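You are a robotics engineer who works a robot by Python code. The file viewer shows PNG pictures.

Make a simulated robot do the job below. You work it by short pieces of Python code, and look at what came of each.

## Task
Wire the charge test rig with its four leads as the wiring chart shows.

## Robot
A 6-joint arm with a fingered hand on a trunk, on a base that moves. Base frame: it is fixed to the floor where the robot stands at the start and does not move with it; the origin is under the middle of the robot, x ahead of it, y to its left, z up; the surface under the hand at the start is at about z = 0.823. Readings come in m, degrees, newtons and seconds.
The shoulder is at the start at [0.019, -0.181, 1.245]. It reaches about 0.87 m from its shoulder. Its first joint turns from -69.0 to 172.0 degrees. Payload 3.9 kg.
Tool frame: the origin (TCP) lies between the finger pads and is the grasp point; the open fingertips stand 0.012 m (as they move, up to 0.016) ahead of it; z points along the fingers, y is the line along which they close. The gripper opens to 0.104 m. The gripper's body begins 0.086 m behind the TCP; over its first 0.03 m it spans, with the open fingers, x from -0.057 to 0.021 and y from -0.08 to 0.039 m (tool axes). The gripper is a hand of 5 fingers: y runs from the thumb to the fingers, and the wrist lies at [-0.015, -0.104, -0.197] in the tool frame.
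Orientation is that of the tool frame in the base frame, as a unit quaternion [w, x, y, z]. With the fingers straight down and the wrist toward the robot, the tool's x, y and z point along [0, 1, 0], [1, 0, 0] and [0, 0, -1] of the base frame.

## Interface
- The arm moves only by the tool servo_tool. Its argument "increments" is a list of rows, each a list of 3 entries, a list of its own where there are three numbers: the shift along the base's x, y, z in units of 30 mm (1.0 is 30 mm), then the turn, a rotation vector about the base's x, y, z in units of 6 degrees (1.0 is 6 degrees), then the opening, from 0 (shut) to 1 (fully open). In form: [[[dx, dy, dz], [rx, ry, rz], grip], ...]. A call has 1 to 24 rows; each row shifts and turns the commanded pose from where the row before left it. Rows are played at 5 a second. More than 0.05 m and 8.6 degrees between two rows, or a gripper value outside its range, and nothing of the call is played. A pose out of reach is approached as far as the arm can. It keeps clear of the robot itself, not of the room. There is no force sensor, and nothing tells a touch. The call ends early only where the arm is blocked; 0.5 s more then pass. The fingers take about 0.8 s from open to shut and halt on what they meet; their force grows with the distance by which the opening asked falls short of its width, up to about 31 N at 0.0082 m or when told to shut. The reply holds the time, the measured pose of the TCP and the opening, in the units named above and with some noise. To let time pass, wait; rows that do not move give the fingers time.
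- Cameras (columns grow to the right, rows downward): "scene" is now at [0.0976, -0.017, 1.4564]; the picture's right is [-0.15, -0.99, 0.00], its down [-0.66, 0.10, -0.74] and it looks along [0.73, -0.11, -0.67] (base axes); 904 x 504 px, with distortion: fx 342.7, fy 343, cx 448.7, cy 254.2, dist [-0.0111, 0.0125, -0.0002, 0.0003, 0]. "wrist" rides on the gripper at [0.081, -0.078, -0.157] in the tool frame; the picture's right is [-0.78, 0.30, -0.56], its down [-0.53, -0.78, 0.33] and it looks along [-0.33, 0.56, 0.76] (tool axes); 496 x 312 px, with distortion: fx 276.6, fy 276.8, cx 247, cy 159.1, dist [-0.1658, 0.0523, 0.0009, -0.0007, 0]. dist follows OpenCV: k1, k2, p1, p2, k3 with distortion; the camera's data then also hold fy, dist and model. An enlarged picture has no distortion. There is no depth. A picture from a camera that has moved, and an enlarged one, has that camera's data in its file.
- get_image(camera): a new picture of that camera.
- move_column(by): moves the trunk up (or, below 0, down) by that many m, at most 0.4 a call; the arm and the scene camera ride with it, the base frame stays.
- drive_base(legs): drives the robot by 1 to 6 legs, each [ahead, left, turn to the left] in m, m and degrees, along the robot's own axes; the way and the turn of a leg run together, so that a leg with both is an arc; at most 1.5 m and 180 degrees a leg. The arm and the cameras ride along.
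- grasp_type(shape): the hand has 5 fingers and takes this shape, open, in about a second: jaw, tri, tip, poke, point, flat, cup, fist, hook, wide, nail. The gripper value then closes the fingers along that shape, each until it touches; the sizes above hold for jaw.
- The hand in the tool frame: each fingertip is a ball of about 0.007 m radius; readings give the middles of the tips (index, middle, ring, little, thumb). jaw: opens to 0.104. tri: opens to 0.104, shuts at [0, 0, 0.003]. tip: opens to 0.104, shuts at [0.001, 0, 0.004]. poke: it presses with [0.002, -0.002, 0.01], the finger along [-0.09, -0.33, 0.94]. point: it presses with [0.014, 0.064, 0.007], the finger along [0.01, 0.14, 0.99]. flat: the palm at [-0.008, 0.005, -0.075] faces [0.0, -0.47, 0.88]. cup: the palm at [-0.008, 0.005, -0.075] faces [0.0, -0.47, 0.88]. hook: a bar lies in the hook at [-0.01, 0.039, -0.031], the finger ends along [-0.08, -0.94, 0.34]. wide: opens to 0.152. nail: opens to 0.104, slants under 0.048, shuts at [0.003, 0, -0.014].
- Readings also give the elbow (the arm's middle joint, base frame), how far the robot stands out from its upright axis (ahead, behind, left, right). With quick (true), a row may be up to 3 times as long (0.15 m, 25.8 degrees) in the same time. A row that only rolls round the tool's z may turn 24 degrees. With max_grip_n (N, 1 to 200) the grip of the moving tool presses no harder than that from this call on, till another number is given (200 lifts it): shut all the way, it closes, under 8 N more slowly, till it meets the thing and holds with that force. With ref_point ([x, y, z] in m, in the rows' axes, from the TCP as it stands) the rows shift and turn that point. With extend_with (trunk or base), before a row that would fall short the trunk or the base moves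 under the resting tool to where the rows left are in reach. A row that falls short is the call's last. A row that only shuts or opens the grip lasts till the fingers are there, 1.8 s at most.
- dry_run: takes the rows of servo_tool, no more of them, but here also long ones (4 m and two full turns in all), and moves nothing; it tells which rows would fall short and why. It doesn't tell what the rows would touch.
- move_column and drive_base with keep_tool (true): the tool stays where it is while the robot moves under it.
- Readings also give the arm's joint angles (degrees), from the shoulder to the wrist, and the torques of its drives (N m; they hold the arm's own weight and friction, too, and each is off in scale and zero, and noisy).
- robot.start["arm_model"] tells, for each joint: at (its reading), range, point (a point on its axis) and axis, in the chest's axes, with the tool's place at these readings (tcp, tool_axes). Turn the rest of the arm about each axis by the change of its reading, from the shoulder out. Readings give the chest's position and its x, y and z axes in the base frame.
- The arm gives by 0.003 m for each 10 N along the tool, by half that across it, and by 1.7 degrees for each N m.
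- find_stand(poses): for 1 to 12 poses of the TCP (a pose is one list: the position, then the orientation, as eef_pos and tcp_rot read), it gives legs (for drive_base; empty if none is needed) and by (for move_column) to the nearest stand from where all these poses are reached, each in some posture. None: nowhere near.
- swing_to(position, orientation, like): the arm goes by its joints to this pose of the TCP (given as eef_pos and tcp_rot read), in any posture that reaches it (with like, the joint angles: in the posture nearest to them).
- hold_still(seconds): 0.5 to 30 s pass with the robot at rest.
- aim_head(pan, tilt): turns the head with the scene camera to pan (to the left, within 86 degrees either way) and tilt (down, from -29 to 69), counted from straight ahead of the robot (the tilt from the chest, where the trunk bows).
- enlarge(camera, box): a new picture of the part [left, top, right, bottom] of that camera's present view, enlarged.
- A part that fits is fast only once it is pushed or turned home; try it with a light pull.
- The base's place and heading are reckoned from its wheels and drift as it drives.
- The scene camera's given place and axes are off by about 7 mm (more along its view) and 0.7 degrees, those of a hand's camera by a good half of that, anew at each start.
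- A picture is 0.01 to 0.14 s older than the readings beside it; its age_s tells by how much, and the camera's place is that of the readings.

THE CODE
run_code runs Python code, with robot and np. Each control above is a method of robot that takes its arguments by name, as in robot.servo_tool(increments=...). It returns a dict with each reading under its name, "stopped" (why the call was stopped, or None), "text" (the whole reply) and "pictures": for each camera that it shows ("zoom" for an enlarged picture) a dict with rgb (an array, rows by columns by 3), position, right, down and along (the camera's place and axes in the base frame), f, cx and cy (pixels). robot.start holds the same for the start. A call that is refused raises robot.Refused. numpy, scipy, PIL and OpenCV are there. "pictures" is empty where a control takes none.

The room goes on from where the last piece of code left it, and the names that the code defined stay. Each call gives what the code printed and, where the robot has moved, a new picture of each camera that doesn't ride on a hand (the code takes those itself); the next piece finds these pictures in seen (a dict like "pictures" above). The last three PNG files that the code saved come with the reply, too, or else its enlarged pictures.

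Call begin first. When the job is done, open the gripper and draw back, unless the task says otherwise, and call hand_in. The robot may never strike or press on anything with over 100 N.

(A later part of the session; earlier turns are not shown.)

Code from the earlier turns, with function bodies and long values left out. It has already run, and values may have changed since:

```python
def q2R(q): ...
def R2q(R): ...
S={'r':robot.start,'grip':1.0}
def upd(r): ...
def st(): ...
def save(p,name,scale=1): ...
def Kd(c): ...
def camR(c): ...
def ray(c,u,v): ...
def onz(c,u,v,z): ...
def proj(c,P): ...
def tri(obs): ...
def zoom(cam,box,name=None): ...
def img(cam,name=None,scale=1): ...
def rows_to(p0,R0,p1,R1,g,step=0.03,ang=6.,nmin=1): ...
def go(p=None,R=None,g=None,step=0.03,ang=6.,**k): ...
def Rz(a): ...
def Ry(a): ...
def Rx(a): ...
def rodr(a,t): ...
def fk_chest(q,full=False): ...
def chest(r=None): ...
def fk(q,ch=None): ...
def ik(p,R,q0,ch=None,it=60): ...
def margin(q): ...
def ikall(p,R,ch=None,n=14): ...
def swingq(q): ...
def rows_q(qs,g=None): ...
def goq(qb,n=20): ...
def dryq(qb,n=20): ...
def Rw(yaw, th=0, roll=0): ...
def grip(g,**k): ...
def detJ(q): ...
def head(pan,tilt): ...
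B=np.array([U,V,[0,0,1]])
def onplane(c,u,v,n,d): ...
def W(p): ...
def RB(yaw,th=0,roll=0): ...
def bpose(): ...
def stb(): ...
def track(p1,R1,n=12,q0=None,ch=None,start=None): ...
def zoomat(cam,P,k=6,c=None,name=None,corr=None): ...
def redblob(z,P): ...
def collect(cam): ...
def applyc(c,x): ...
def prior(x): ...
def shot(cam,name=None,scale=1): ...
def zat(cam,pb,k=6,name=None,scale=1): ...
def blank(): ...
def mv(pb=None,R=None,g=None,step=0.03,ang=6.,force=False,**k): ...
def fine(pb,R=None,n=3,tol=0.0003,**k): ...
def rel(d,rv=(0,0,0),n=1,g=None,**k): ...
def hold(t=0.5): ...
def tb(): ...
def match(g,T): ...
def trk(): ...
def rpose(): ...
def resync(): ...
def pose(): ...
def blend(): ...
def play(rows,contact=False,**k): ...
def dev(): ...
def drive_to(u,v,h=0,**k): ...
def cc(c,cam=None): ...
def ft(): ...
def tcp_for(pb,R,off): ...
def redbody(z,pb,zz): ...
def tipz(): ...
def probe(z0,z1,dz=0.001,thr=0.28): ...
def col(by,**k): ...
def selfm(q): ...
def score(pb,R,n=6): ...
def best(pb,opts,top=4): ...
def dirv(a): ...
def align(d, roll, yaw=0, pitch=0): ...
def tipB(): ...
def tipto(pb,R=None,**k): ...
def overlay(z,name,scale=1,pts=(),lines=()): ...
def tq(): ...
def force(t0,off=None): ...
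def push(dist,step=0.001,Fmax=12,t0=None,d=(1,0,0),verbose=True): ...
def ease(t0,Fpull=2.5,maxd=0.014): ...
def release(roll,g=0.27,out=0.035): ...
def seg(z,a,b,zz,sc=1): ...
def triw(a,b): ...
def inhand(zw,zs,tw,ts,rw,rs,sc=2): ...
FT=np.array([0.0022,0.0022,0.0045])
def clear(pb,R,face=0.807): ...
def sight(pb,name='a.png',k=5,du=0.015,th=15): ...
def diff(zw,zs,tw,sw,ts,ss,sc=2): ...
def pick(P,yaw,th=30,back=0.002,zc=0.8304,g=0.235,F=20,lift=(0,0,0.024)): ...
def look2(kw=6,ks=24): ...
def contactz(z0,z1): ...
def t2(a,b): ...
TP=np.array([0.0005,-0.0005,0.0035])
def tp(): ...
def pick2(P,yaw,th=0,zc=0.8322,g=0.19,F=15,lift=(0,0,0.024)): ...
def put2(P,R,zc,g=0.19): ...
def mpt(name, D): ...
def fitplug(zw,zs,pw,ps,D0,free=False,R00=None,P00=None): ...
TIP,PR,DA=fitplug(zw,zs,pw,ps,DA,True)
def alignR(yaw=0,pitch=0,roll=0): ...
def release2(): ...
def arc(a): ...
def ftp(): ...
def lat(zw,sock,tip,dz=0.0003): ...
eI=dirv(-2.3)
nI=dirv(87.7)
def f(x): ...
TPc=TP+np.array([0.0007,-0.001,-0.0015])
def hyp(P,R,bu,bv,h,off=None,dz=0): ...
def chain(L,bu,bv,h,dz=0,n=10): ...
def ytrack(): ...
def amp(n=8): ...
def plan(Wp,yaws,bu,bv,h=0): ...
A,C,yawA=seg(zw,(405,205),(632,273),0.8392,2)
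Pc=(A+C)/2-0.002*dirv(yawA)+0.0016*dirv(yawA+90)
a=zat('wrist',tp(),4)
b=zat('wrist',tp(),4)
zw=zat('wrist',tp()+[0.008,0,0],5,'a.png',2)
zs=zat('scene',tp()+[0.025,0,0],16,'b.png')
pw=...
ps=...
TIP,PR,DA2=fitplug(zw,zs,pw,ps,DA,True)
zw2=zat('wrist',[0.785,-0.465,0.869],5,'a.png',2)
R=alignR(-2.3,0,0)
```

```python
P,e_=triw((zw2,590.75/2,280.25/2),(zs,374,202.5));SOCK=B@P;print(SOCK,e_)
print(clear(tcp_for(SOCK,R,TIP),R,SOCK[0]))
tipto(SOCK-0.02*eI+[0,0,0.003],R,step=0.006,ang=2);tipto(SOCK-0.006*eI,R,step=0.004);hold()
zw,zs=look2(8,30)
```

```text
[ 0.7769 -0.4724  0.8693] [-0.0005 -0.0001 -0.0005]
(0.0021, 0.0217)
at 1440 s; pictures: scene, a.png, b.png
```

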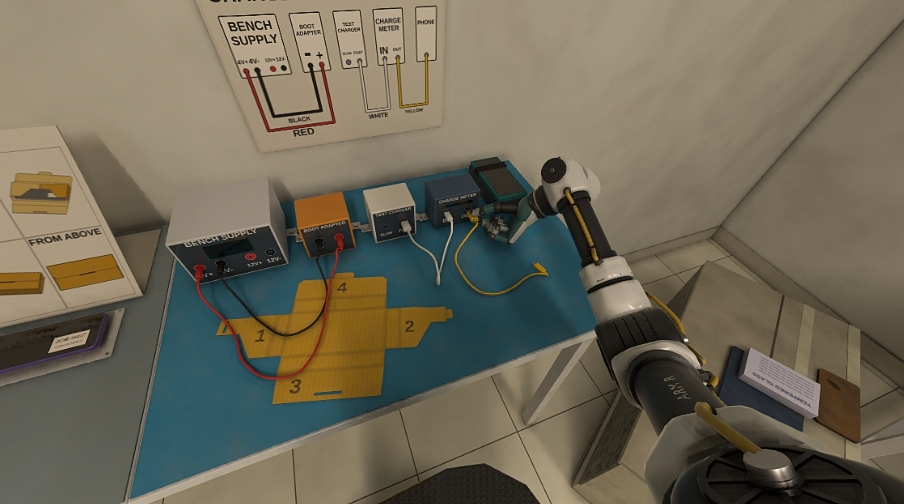

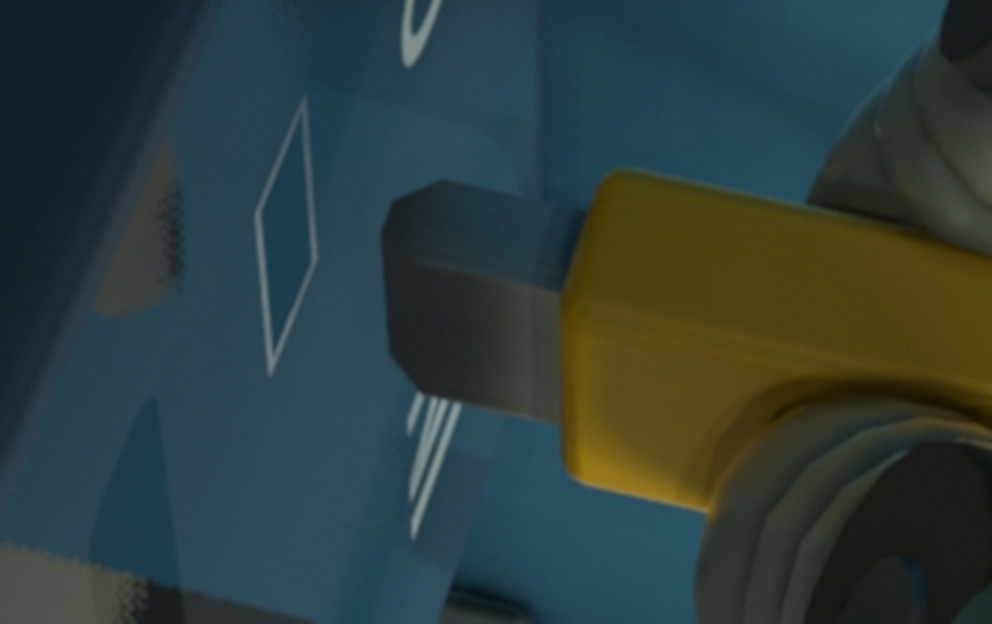

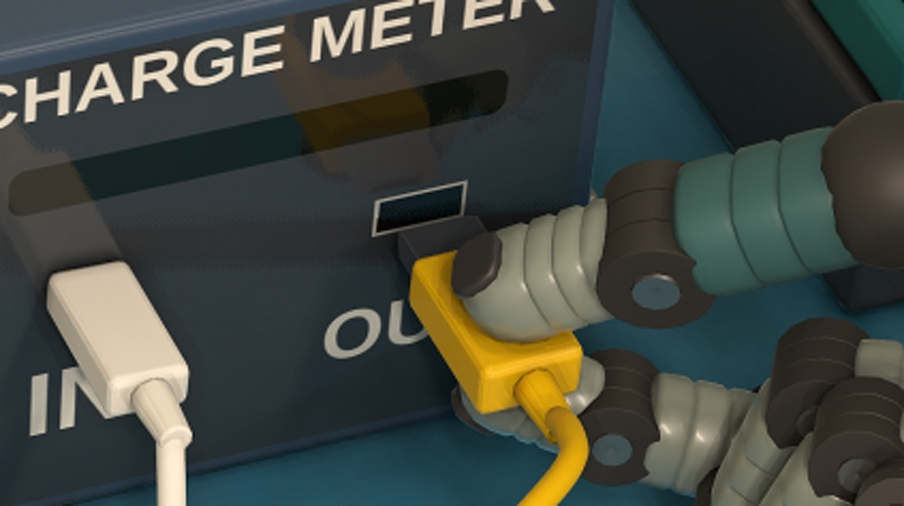

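```python
d=diff(zw,zs,(385.5,296.5),(287.25,236.25),(435,224),(420,208.5))
d=d+[0,0,0.00105];print(d@eI,d@nI,d[2])
pw={'fRB':(610,165),'fRT':(563,303),'fLT':(563,482),'cRB':(444,179),'cRT':(418,258),'cLT':(424,394),'mRB':(587,211),'mRT':(561,290),'mLT':(560,425),'tRB':(391,204),'tRT':(381,238),'tLT':(390,355)}
ps={'tLT':(399,233),'tRT':(471,215),'fLT':(413,260),'fLB':(409,302),'rLT':(481,374),'rLB':(478,418),'rRT':(584,349),'rRB':(581,389)}
T2,PR2,_=fitplug(zw,zs,pw,ps,DA2,False,None,tipB());print(T2,TIP)
```

```text
socket - tip mm [ 5.31 -0.4  -1.75] skew diff [0.19 0.05 0.17]
0.005323172679488883 -0.00018254049678709003 -0.0006983248129922525
tip [ 0.7709 -0.4722  0.8694] yaw,pitch(+down),roll [-2.1 -0.9 -0.9] skew 0.2 dims [ 8.9 12.1  4.3  1.8 25.1 16.   7.8] rms 0.24 max 0.85
[ 0.0216 -0.0012  0.0155] [ 0.0215 -0.001   0.0157]
at 1440 s; pictures: none, as the robot has not moved
```

```python
SOCK=tipB()+d
rel(0.003*eI-0.0002*nI+np.array([0,0,-0.0005]),n=2);grip(0,max_grip_n=30);hold();t0=tq()
a=zat('wrist',SOCK-0.004*eI,8);a2=zat('scene',SOCK-0.004*eI,30)
push(0.006,0.001,7,t0=t0,d=eI)
b=zat('wrist',SOCK-0.004*eI,8);b2=zat('scene',SOCK-0.004*eI,30)
save(np.hstack([a['rgb'],b['rgb']]),'a.png',1.8);save(np.hstack([a2['rgb'],b2['rgb']]),'b.png');print(ft())
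```

```text
[-1.3  0.1  0.1] [ 0.3  0.8 -0.2] [ 0.6  0.1 -0.4]
[-0.3  0.   0.1] [ 0.6  0.3 -1.2] [ 0.3  0.2 -1. ]
[ 0.7 -0.   0.1] [-0.2  0.6 -0.6] [-0.1  0.1 -0.4]
[ 1.7 -0.1  0.1] [-0.8  0.8 -0.8] [ 0.7  0.4 -0.1]
[ 2.7 -0.1  0.1] [-1.2 -0.4 -1.6] [ 1.9  0.5 -0.5]
[ 3.7 -0.1  0.1] [ 0.2 -1.1 -1.3] [3.4 0.2 0.5]
(0.0013, [0.002, 0.0095, 0.0055], [-0.0001, -0.0093, 0.002])
at 1445 s; pictures: scene, a.png, b.png
```

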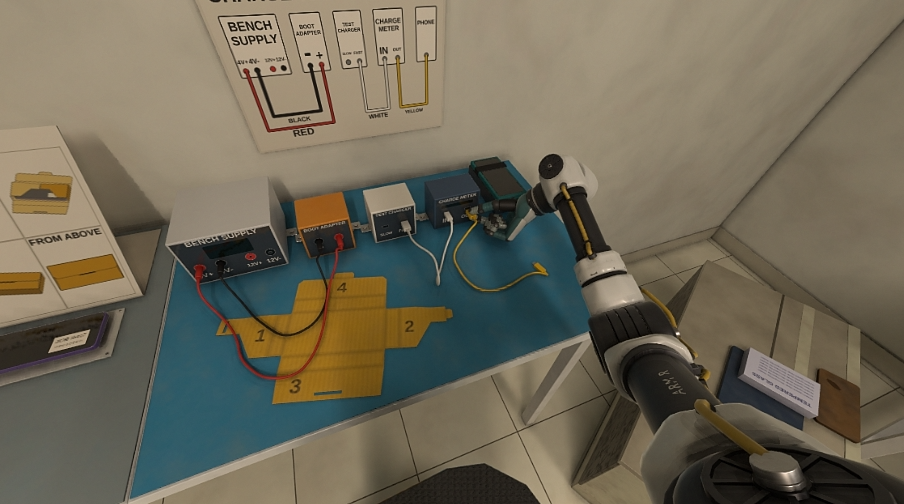

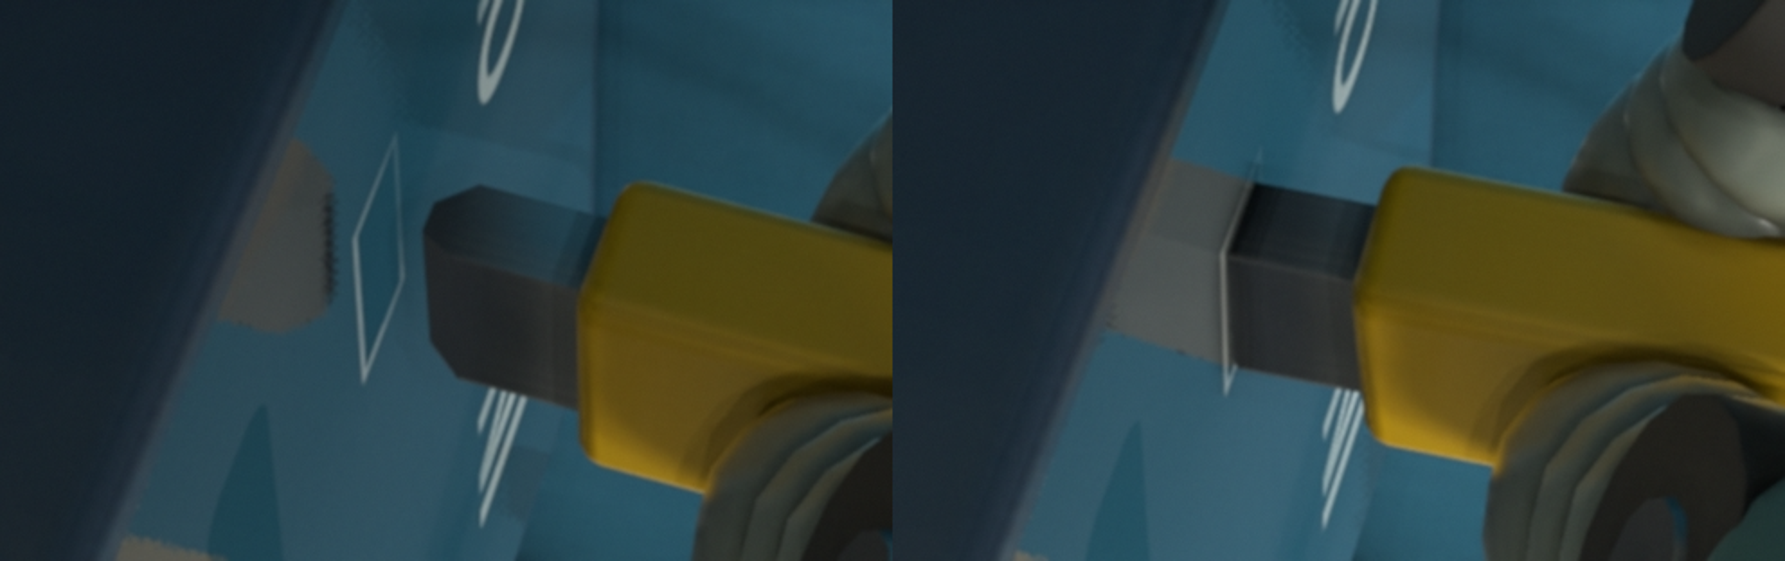

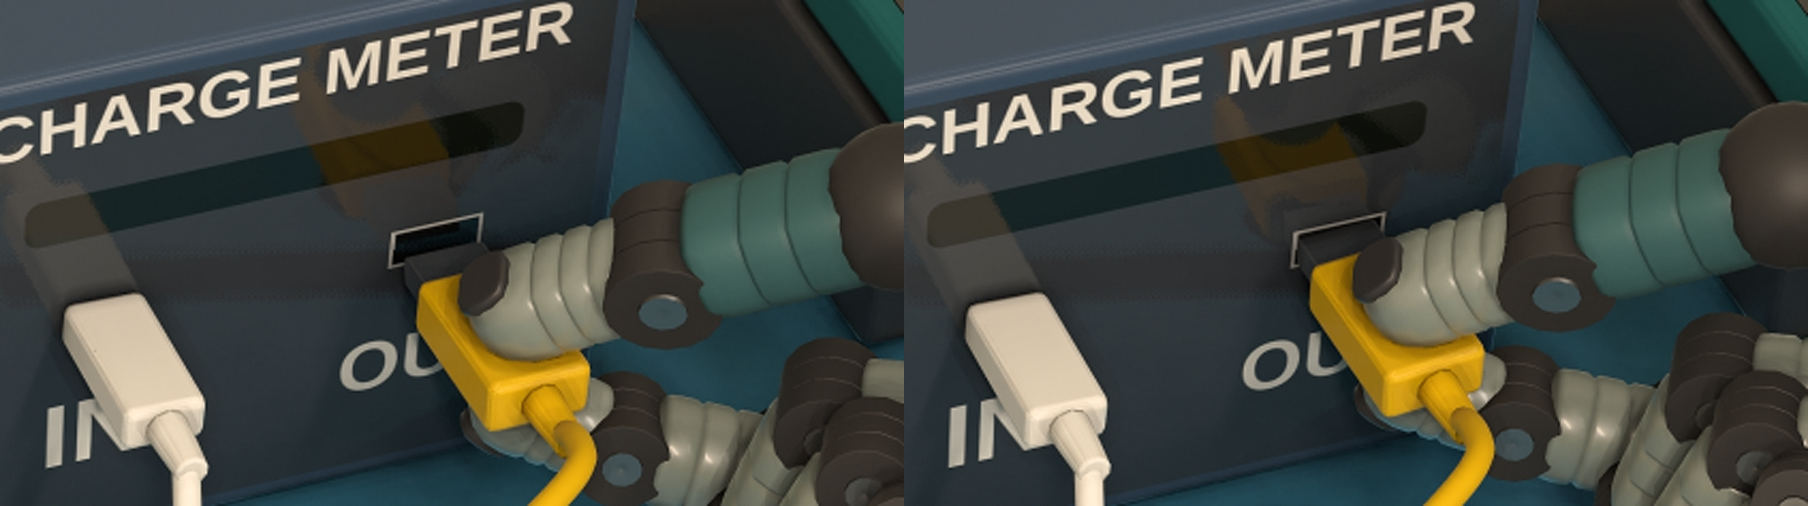

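```python
rel(0.0005*nI+np.array([0,0,0.0012]),contact=True)
push(0.004,0.001,14,t0=t0,d=eI+0.2*nI+np.array([0,0,0.25]))
a=zat('wrist',SOCK-0.006*eI,7);a2=zat('scene',SOCK-0.004*eI,30)
push(0.004,0.001,16,t0=t0,d=eI+0.2*nI+np.array([0,0,0.25]))
b=zat('wrist',SOCK-0.006*eI,7);b2=zat('scene',SOCK-0.004*eI,30)
save(np.hstack([a['rgb'],b['rgb']]),'a.png',1.8);save(np.hstack([a2['rgb'],b2['rgb']]),'b.png');print(ft())
```

```text
[4.7 0.5 1.6] [-0.6 -0.9 -1.7] [3.4 0.7 1. ]
[5.7 0.7 1.8] [-1.2 -0.8 -2. ] [5.6 1.4 0.8]
[6.8 0.8 2.1] [-2.1 -1.  -2.2] [6.3 1.7 0.5]
[7.8 1.  2.3] [-2.8 -1.2 -1.4] [8.9 2.2 0.6]
[8.8 1.2 2.6] [-3.4 -1.3 -1.6] [9.8 2.2 0.9]
[9.8 1.3 2.8] [-3.4 -0.8 -1.7] [8.  1.8 2.5]
[10.8  1.5  3.1] [-3.9 -1.4 -1.7] [11.1  2.6  0.6]
[11.8  1.6  3.3] [-4.7 -0.7 -2.3] [11.   2.   1.9]
(0.0, [0.0011, 0.0092, 0.005], [-0.0009, -0.0057, 0.0022])
at 1450 s; pictures: scene, a.png, b.png
```

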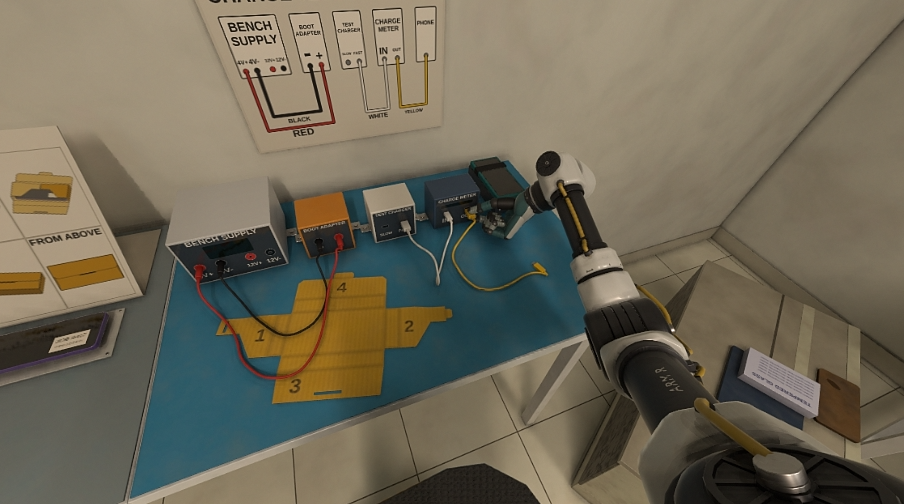

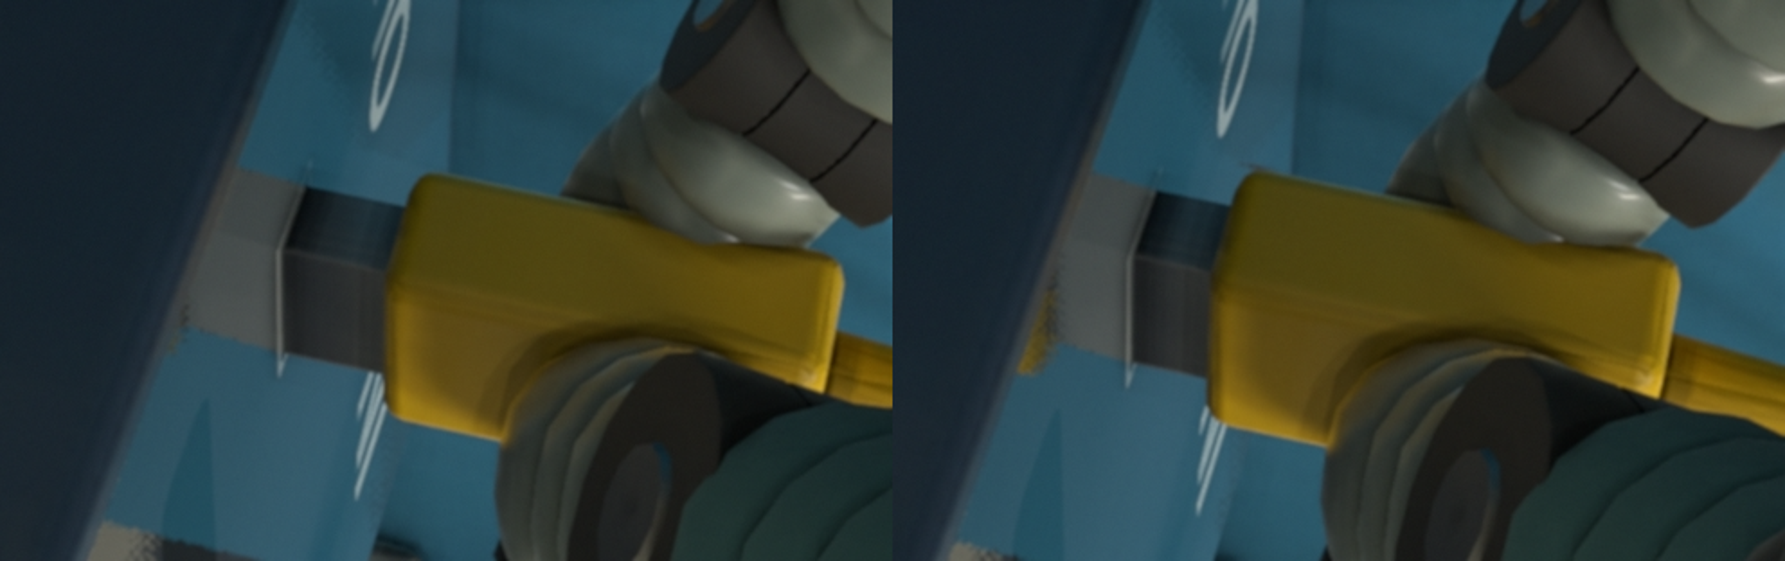

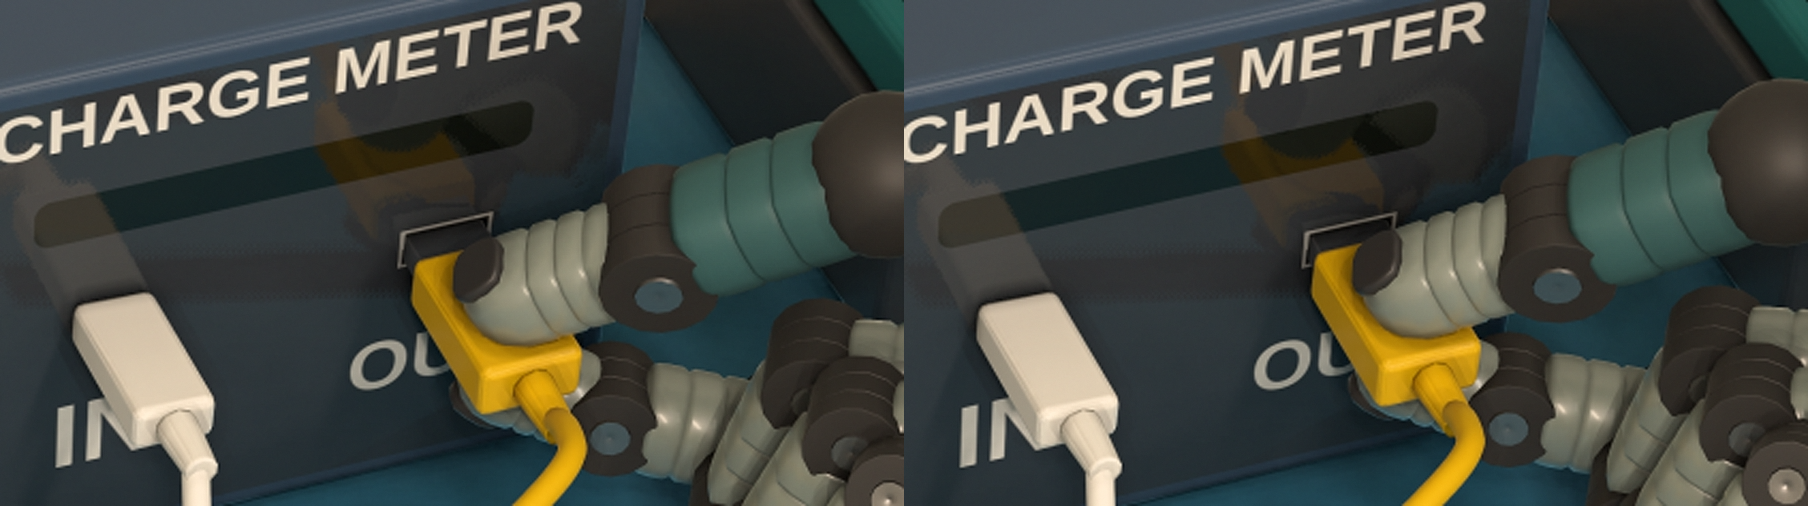

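```python
push(0.004,0.001,19,t0=t0,d=eI+0.1*nI+np.array([0,0,0.2]))
a=zat('wrist',SOCK-0.006*eI,7);a2=zat('scene',SOCK-0.004*eI,30)
if force(t0)[0]<18: push(0.003,0.001,19,t0=t0,d=eI+0.1*nI+np.array([0,0,0.15]))
b=zat('wrist',SOCK-0.006*eI,7);b2=zat('scene',SOCK-0.004*eI,30)
save(np.hstack([a['rgb'],b['rgb']]),'a.png',1.8);save(np.hstack([a2['rgb'],b2['rgb']]),'b.png');print(ft())
```

```text
[12.8  1.7  3.5] [-5.5 -0.5 -2.4] [12.7  2.   1.5]
[13.8  1.8  3.7] [-5.7 -0.5 -3.3] [14.5  2.8  1.4]
[14.8  1.8  3.9] [-6.5 -0.6 -3.5] [14.8  2.3  1.7]
[15.8  1.9  4.1] [-3.9 -1.  -2.7] [12.6  3.   1.6]
[16.8  1.9  4.3] [-4.6 -1.3 -2.7] [12.5  2.8  2.3]
[17.8  2.   4.4] [-6.4 -1.1 -3.2] [15.   2.2  2.2]
[18.8  2.1  4.6] [-7.2 -1.3 -3.4] [17.5  1.9  2. ]
(0.0, [0.0011, 0.0092, 0.005], [-0.0002, -0.0063, 0.0021])
at 1453 s; pictures: scene, a.png, b.png
```

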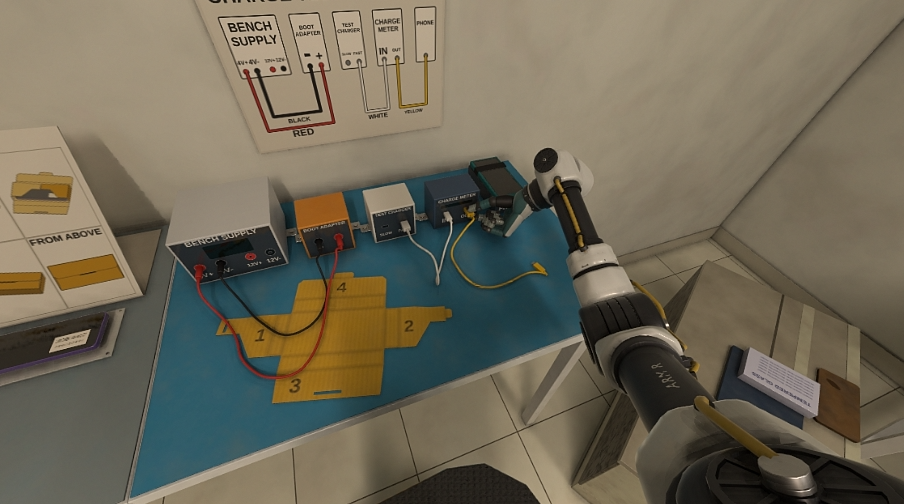

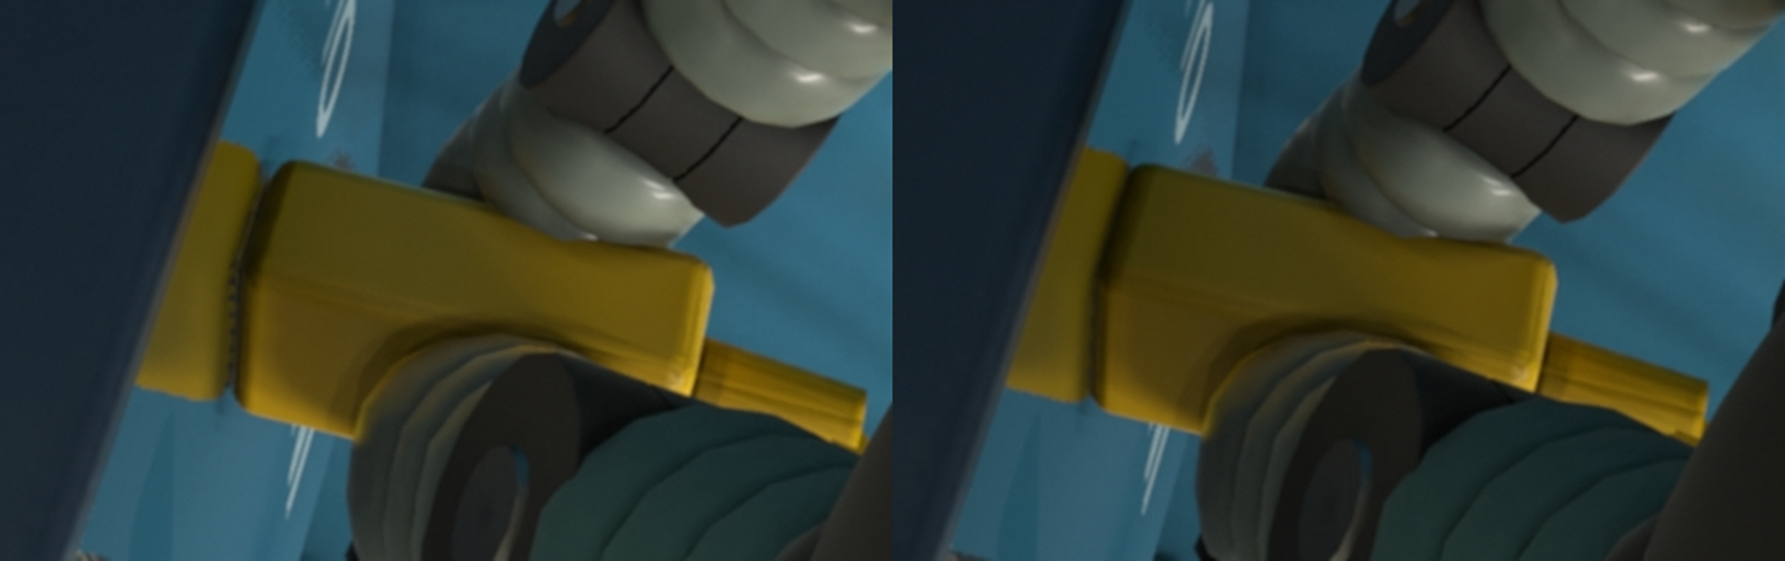

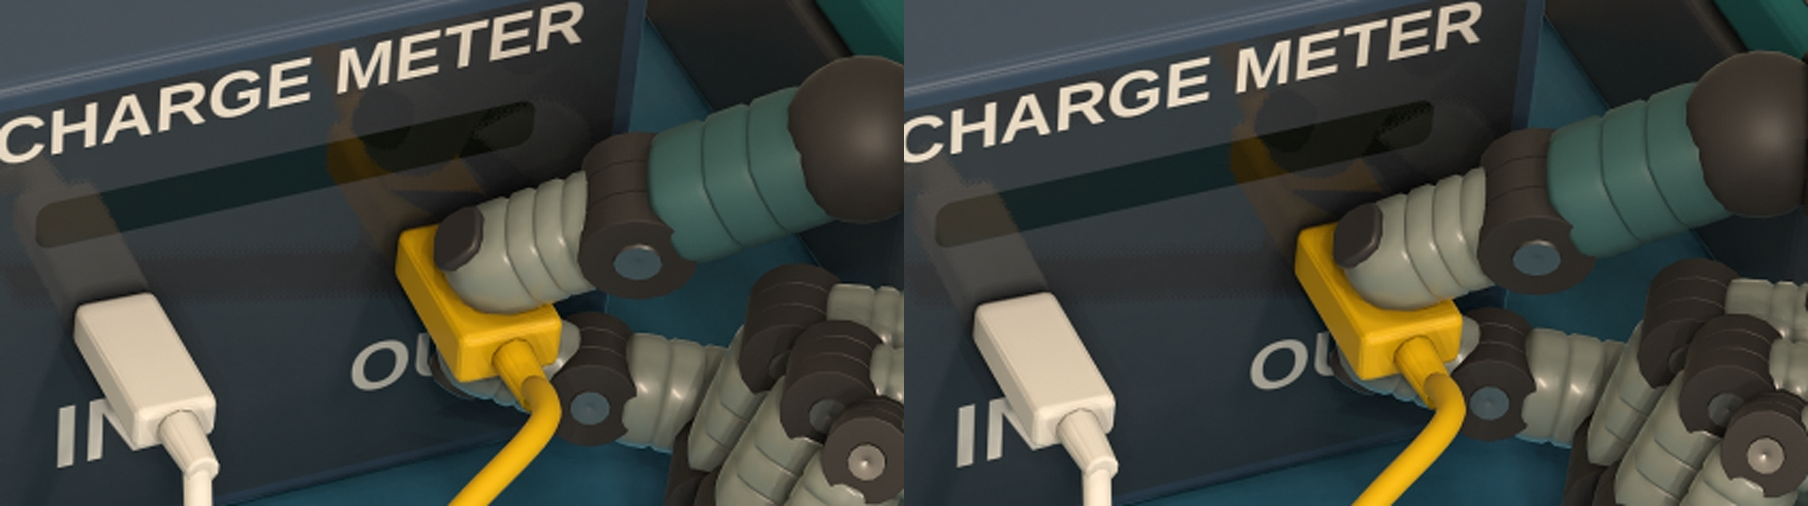

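```python
rel([-0.0068,-0.0013,-0.003],n=4,contact=True);print(np.round(force(t0),1),dev())
grip(0,max_grip_n=5);grip(0.13,max_grip_n=200);hold();print(ft(),dev())
rel([-0.002,-0.024,0.003],n=6,contact=True);print(dev())
rel([-0.015,-0.008,0.025],n=4,contact=True)
rel([-0.04,0,0.03],n=3)
zw=zat('wrist',SOCK-[0.012,0,0],4,'c.png',1.5)
R=RB(30,30,45);mv(tcp_for([0.64,-0.60,0.95],R,TP),R,step=0.02)
zs=zat('scene',[0.68,-0.52,0.85],4,'a.png')
zs2=zat('scene',[0.78,-0.57,0.869],20,'b.png')
```

```text
[ 8.5  1.5 -0.7] [ 0.1 -0.6 -1.4]
(0.0128, [0.0018, 0.0144, 0.004], [0.0, -0.0144, 0.0029]) [ 0.5  0.  -1.5]
[-0.3  2.  -2.1]
at 1463 s; pictures: scene, c.png, a.png, b.png
```

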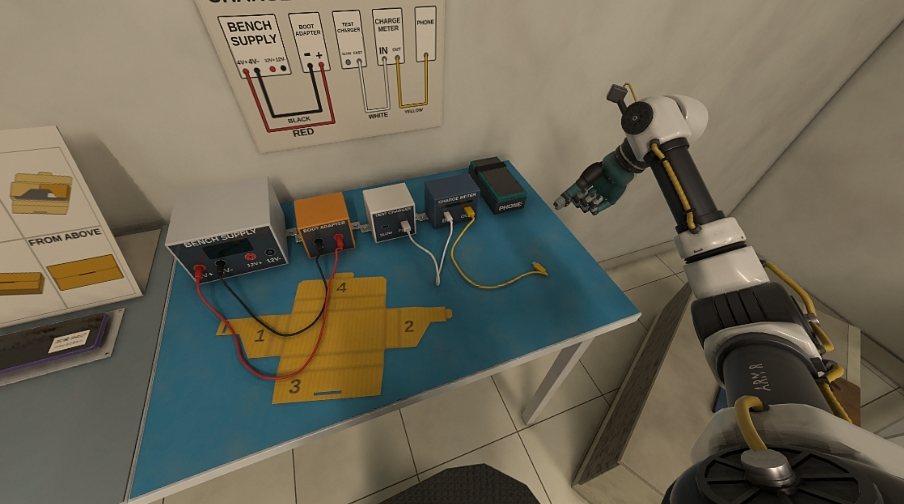

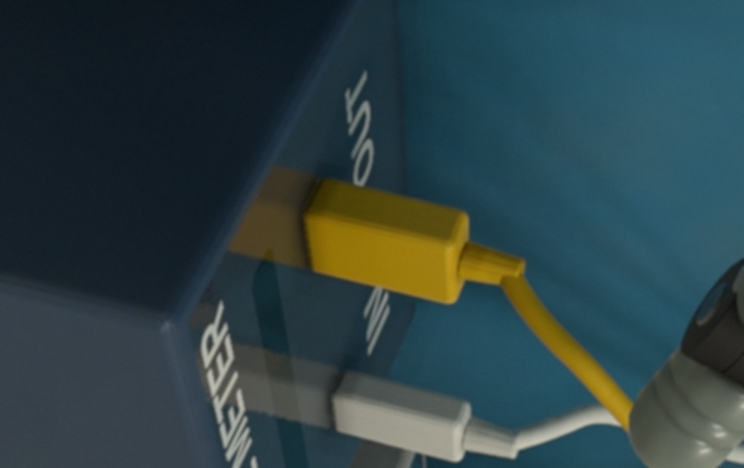

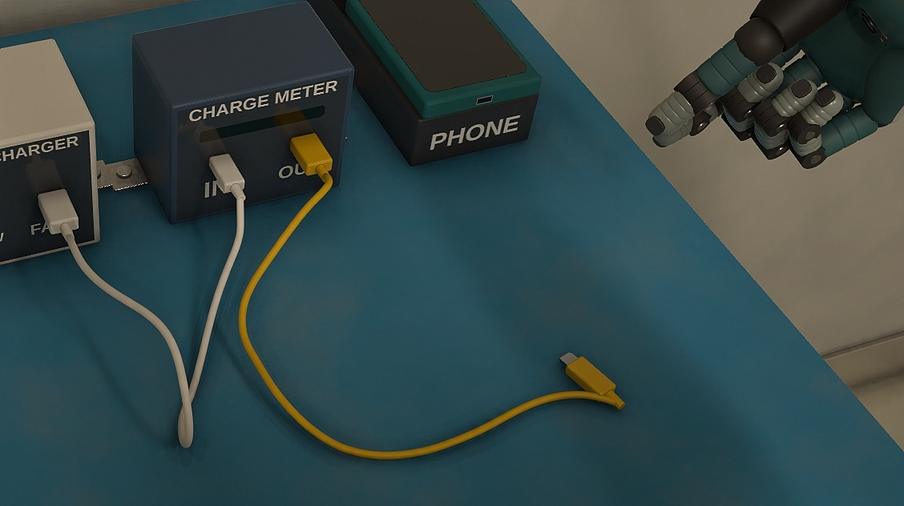

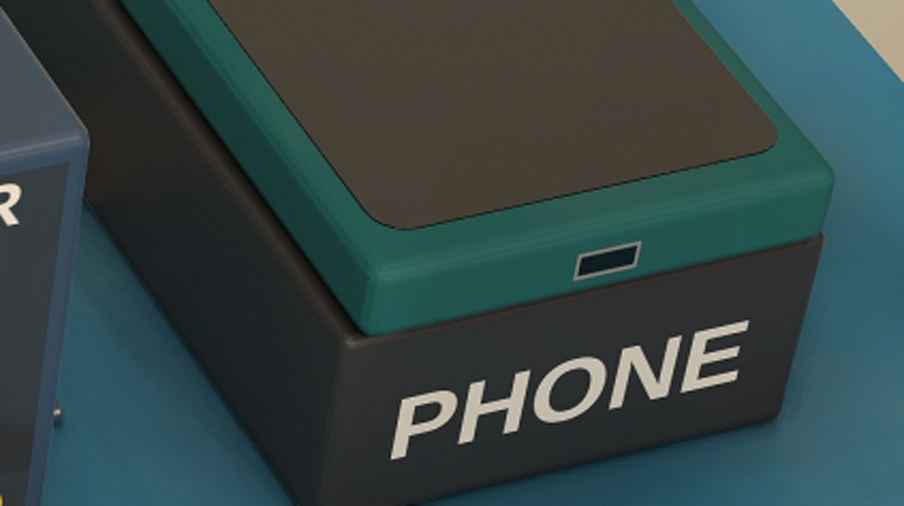

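```python
for uv in [(568,358),(590,378),(620,404),(590,396),(560,397),(520,410),(470,436),(420,453),(380,455),(320,435),(270,380),(243,320)]:
    print(uv,B@onz(zs,*uv,0.826))
print(B@onz(zs2,608,260,0.869))
R=RB(70,10,0);mv(tcp_for([0.60,-0.55,0.93],R,TP),R,step=0.02)
upd(robot.grasp_type(shape='poke'));S['grip']=1.0;grip(0)
R=RB(80,0,-15);mv(tcp_for([0.60,-0.53,0.875],R,FT),R,step=0.015);hold();stb()
zw=zat('wrist',[0.58,-0.54,0.828],2,'a.png',2)
```

```text
(568, 358) [ 0.6052 -0.5545  0.826 ]
(590, 378) [ 0.5887 -0.5578  0.826 ]
(620, 404) [ 0.5675 -0.5627  0.826 ]
(590, 396) [ 0.5781 -0.5508  0.826 ]
(560, 397) [ 0.5835 -0.5355  0.826 ]
(520, 410) [ 0.5839 -0.5109  0.826 ]
(470, 436) [ 0.5788 -0.4776  0.826 ]
(420, 453) [ 0.5789 -0.4483  0.826 ]
(380, 455) [ 0.5854 -0.4286  0.826 ]
(320, 435) [ 0.6083 -0.4058  0.826 ]
(270, 380) [ 0.6511 -0.397   0.826 ]
(243, 320) [ 0.6957 -0.401   0.826 ]
[ 0.7706 -0.5908  0.869 ]
Traceback (most recent call last):
  File "code245", line 5, in <module>
    R=RB(70,10,0);mv(tcp_for([0.60,-0.55,0.93],R,TP),R,step=0.02)
                  ~~^^^^^^^^^^^^^^^^^^^^^^^^^^^^^^^^^^^^^^^^^^^^^
  File "code28", line 16, in mv
    if (me>2e-3 or mm<0.5 or ms<0.025): raise RuntimeError(f'path bad q={np.round(q[idx])} margin={mm:.1f} err={me:.4f} sv={ms:.3f}')
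                                        ^^^^^^^^^^^^^^^^^^^^^^^^^^^^^^^^^^^^^^^^^^^^^^^^^^^^^^^^^^^^^^^^^^^^^^^^^^^^^^^^^^^^^^^^^^^^^
RuntimeError: path bad q=[ -2.  75. 121.  51. -63.  57.] margin=18.1 err=0.0138 sv=0.000
at 1463 s; pictures: none, as the robot has not moved
```

```python
stb()
R=RB(30,30,30);mv(tcp_for([0.66,-0.47,0.95],R,TP),R,step=0.02)
col(0.04)
drive_to(0.10,-0.22,0)
R=RB(70,10,0);mv(tcp_for([0.60,-0.53,0.94],R,TP),R,step=0.02)
upd(robot.grasp_type(shape='poke'));S['grip']=1.0;grip(0)
R=RB(80,0,-15);mv(tcp_for([0.60,-0.53,0.875],R,FT),R,step=0.015);hold();stb()
zw=zat('wrist',[0.58,-0.54,0.828],2,'a.png',2)
```

```text
t 1463.0 tcpB [ 0.6393 -0.603   0.9513] w 0.0128 J [ 33.8  55.7  84.6  69.6 -98.6  80. ] baseB [ 0.1377 -0.1286] 0.1 chestz 1.1878
t 1466.1 tcpB [ 0.6588 -0.472   0.9901] w 0.0128 J [  28.5   35.4  110.    39.7 -105.7   90.1] baseB [ 0.1377 -0.1286] 0.1 chestz 1.2266
t 1467.9 tcpB [ 0.6588 -0.472   0.9901] w 0.0128 J [  28.6   35.6  109.9   39.9 -105.7   90.1] baseB [ 0.0979 -0.218 ] -0.1 chestz 1.2284
t 1474.7 tcpB [ 0.5963 -0.5313  0.8786] w 0.0001 J [  4.9  15.1 117.3   2.  -68.6  16.7] baseB [ 0.0979 -0.2179] -0.1 chestz 1.2277
at 1475 s; pictures: scene, a.png
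```

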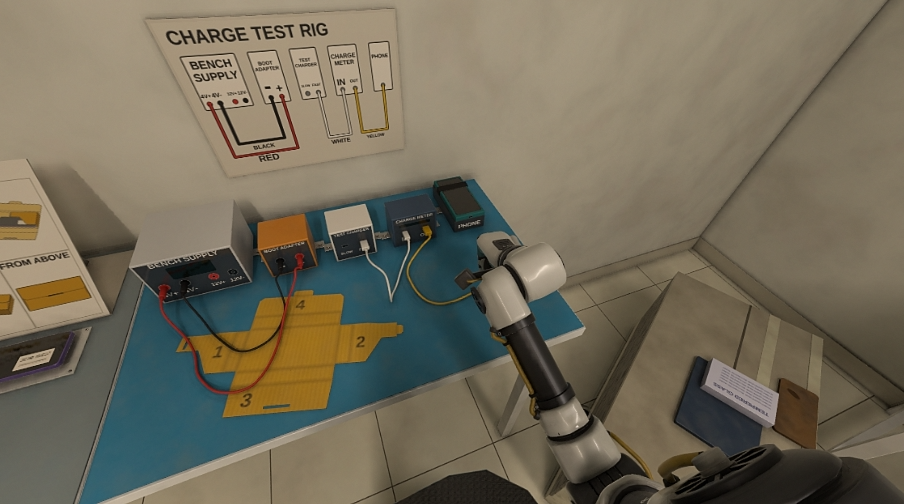

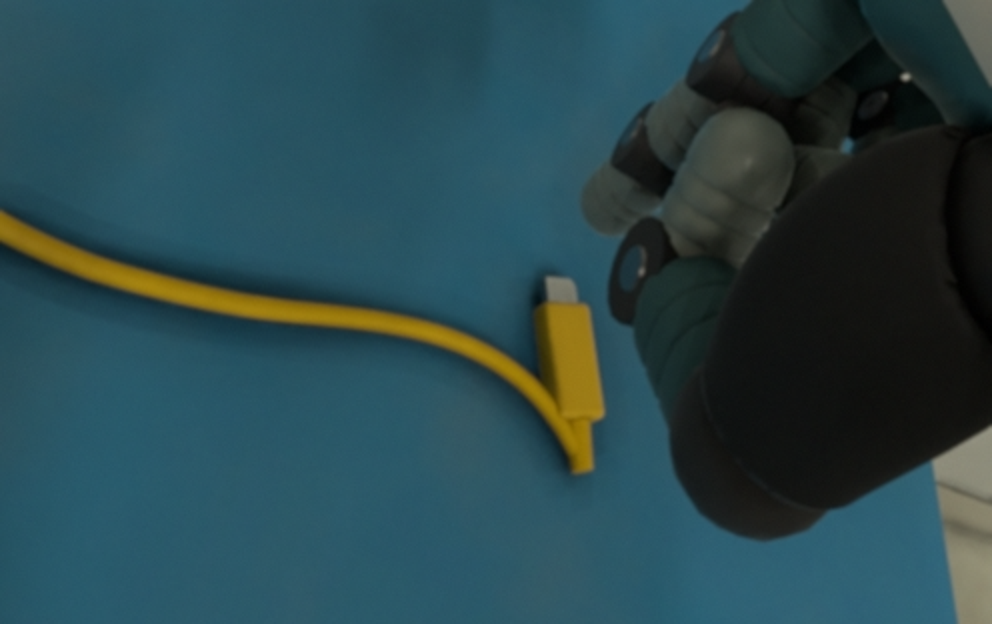

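```python
tl=B@onz(zw,582/2,466/2,0.8265);print(tl)
A,C,yawC=seg(zw,(565,304),(583,416),0.8299,2);print(A,C,yawC)
for uv in [(540,395),(480,352),(420,328),(340,315),(250,305)]:
    P=B@onz(zw,uv[0]/2,uv[1]/2,0.8253);r_=P-tl;print(P,round(np.hypot(*r_[:2]),4),round(np.degrees(np.arctan2(r_[1],r_[0]))))
rr=0.042
P0=tl+rr*dirv(44)
mv(tcp_for([P0[0],P0[1],0.845],R,FT),R,step=0.01)
mv(tcp_for([P0[0],P0[1],0.831],R,FT),R,step=0.003,contact=True)
ims=[zat('wrist',tl,2)['rgb']]
for an in range(54,150,10):
    P=tl+rr*dirv(an);mv(tcp_for([P[0],P[1],0.831],R,FT),R,step=0.004,contact=True)
    if an in (84,114,144): ims.append(zat('wrist',tl,2)['rgb'])
save(np.vstack([np.hstack(ims[:2]),np.hstack(ims[2:])]),'a.png',1.5)
```

```text
[ 0.5687 -0.5609  0.8265]
[ 0.602  -0.5522  0.8299] [ 0.5778 -0.5583  0.8299] 14.130621928205361
[ 0.5817 -0.5498  0.8253] 0.0171 40
[ 0.5873 -0.5337  0.8253] 0.0329 56
[ 0.5886 -0.5188  0.8253] 0.0466 65
[ 0.5864 -0.501   0.8253] 0.0625 74
[ 0.5833 -0.483   0.8253] 0.0792 79
at 1486 s; pictures: scene, a.png
```

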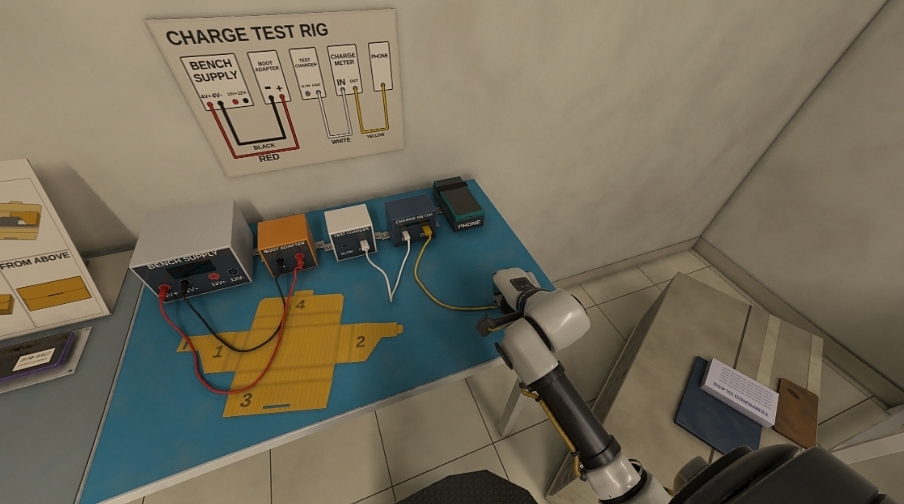

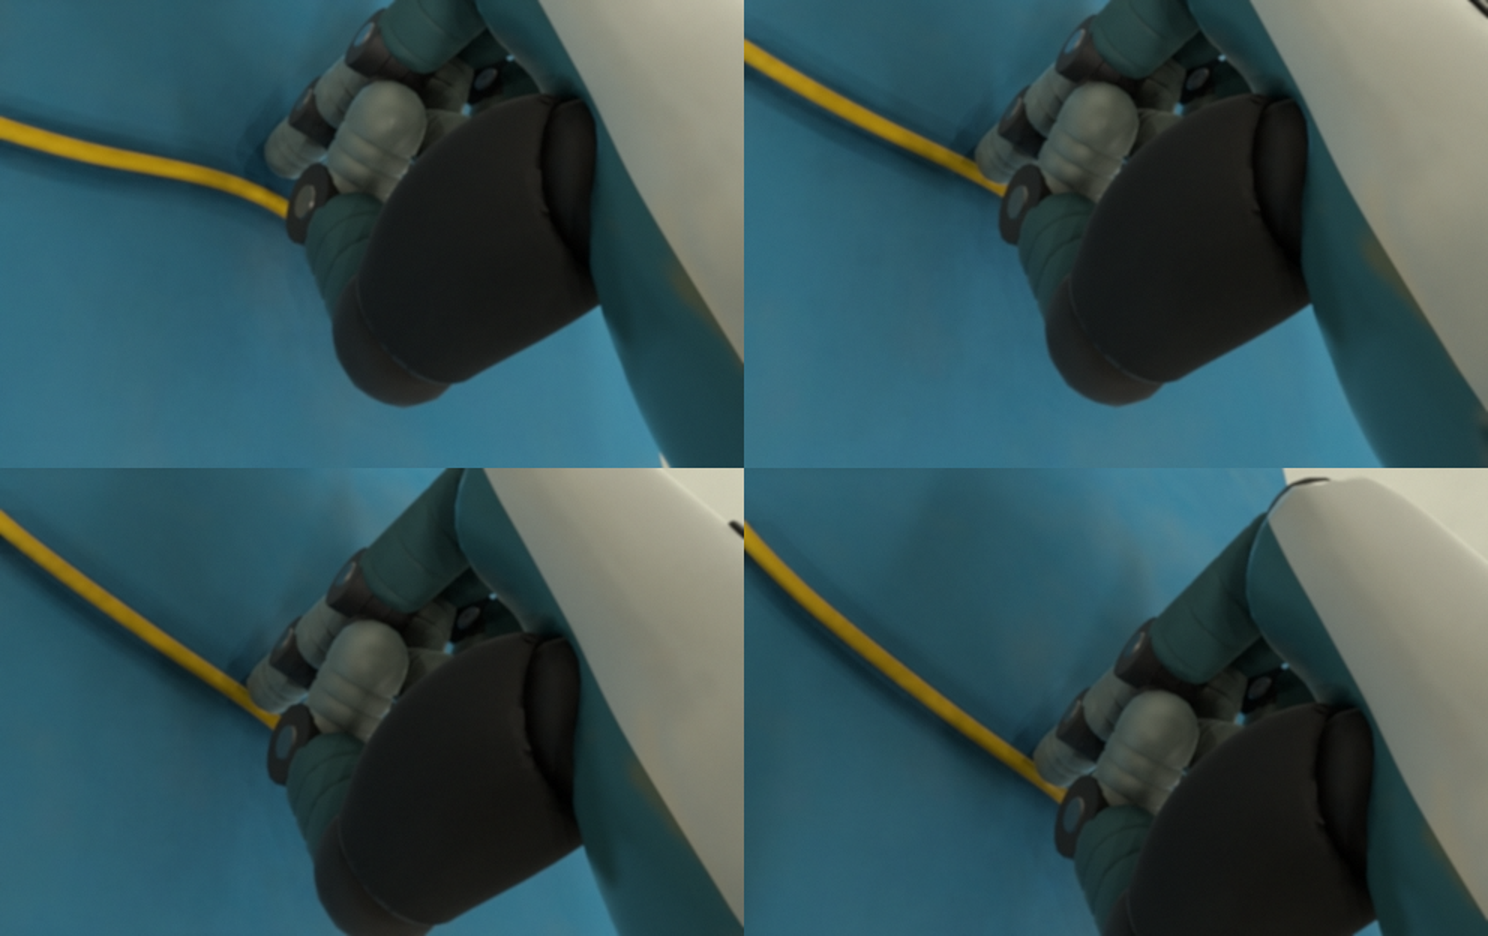

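```python
rel([0.002,0.001,0.006],n=2);rel([0.01,0,0.04],n=4);rel([0.04,-0.05,0.0],n=3);hold()
zw=zat('wrist',[0.55,-0.545,0.828],2,'a.png',2)
```

```text
at 1490 s; pictures: scene, a.png
```

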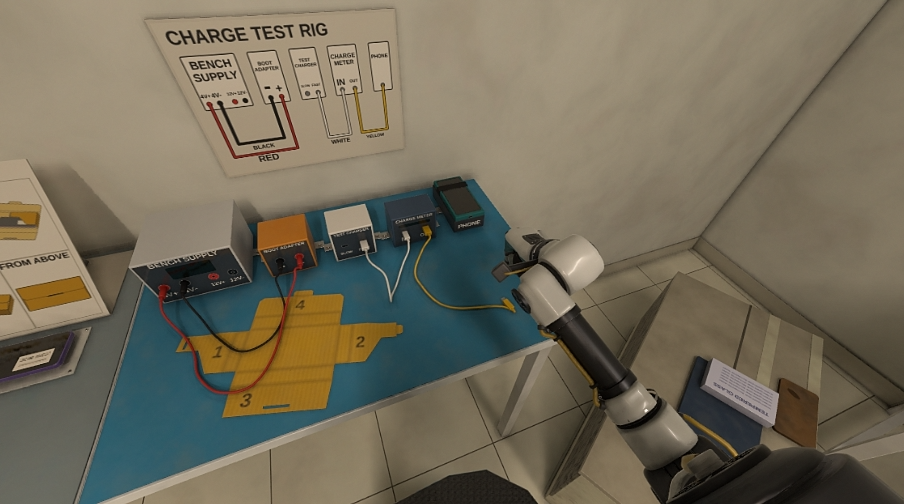

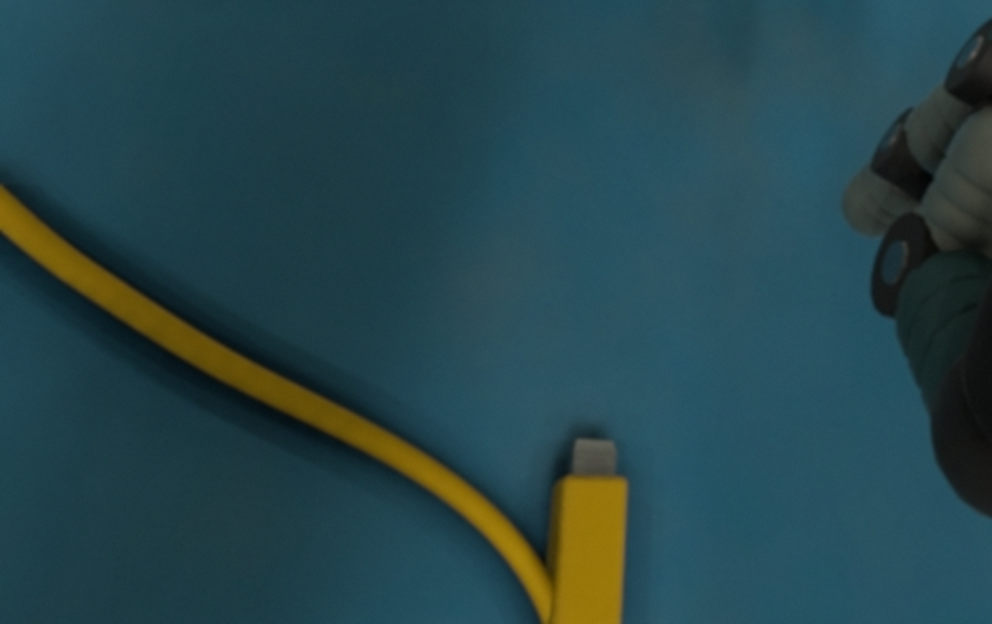

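```python
mv(tcp_for([0.575,-0.545,0.865],R,FT),R,step=0.015);hold()
zw=zat('wrist',[0.54,-0.545,0.828],3,'a.png',2)
```

```text
at 1491 s; pictures: scene, a.png
```

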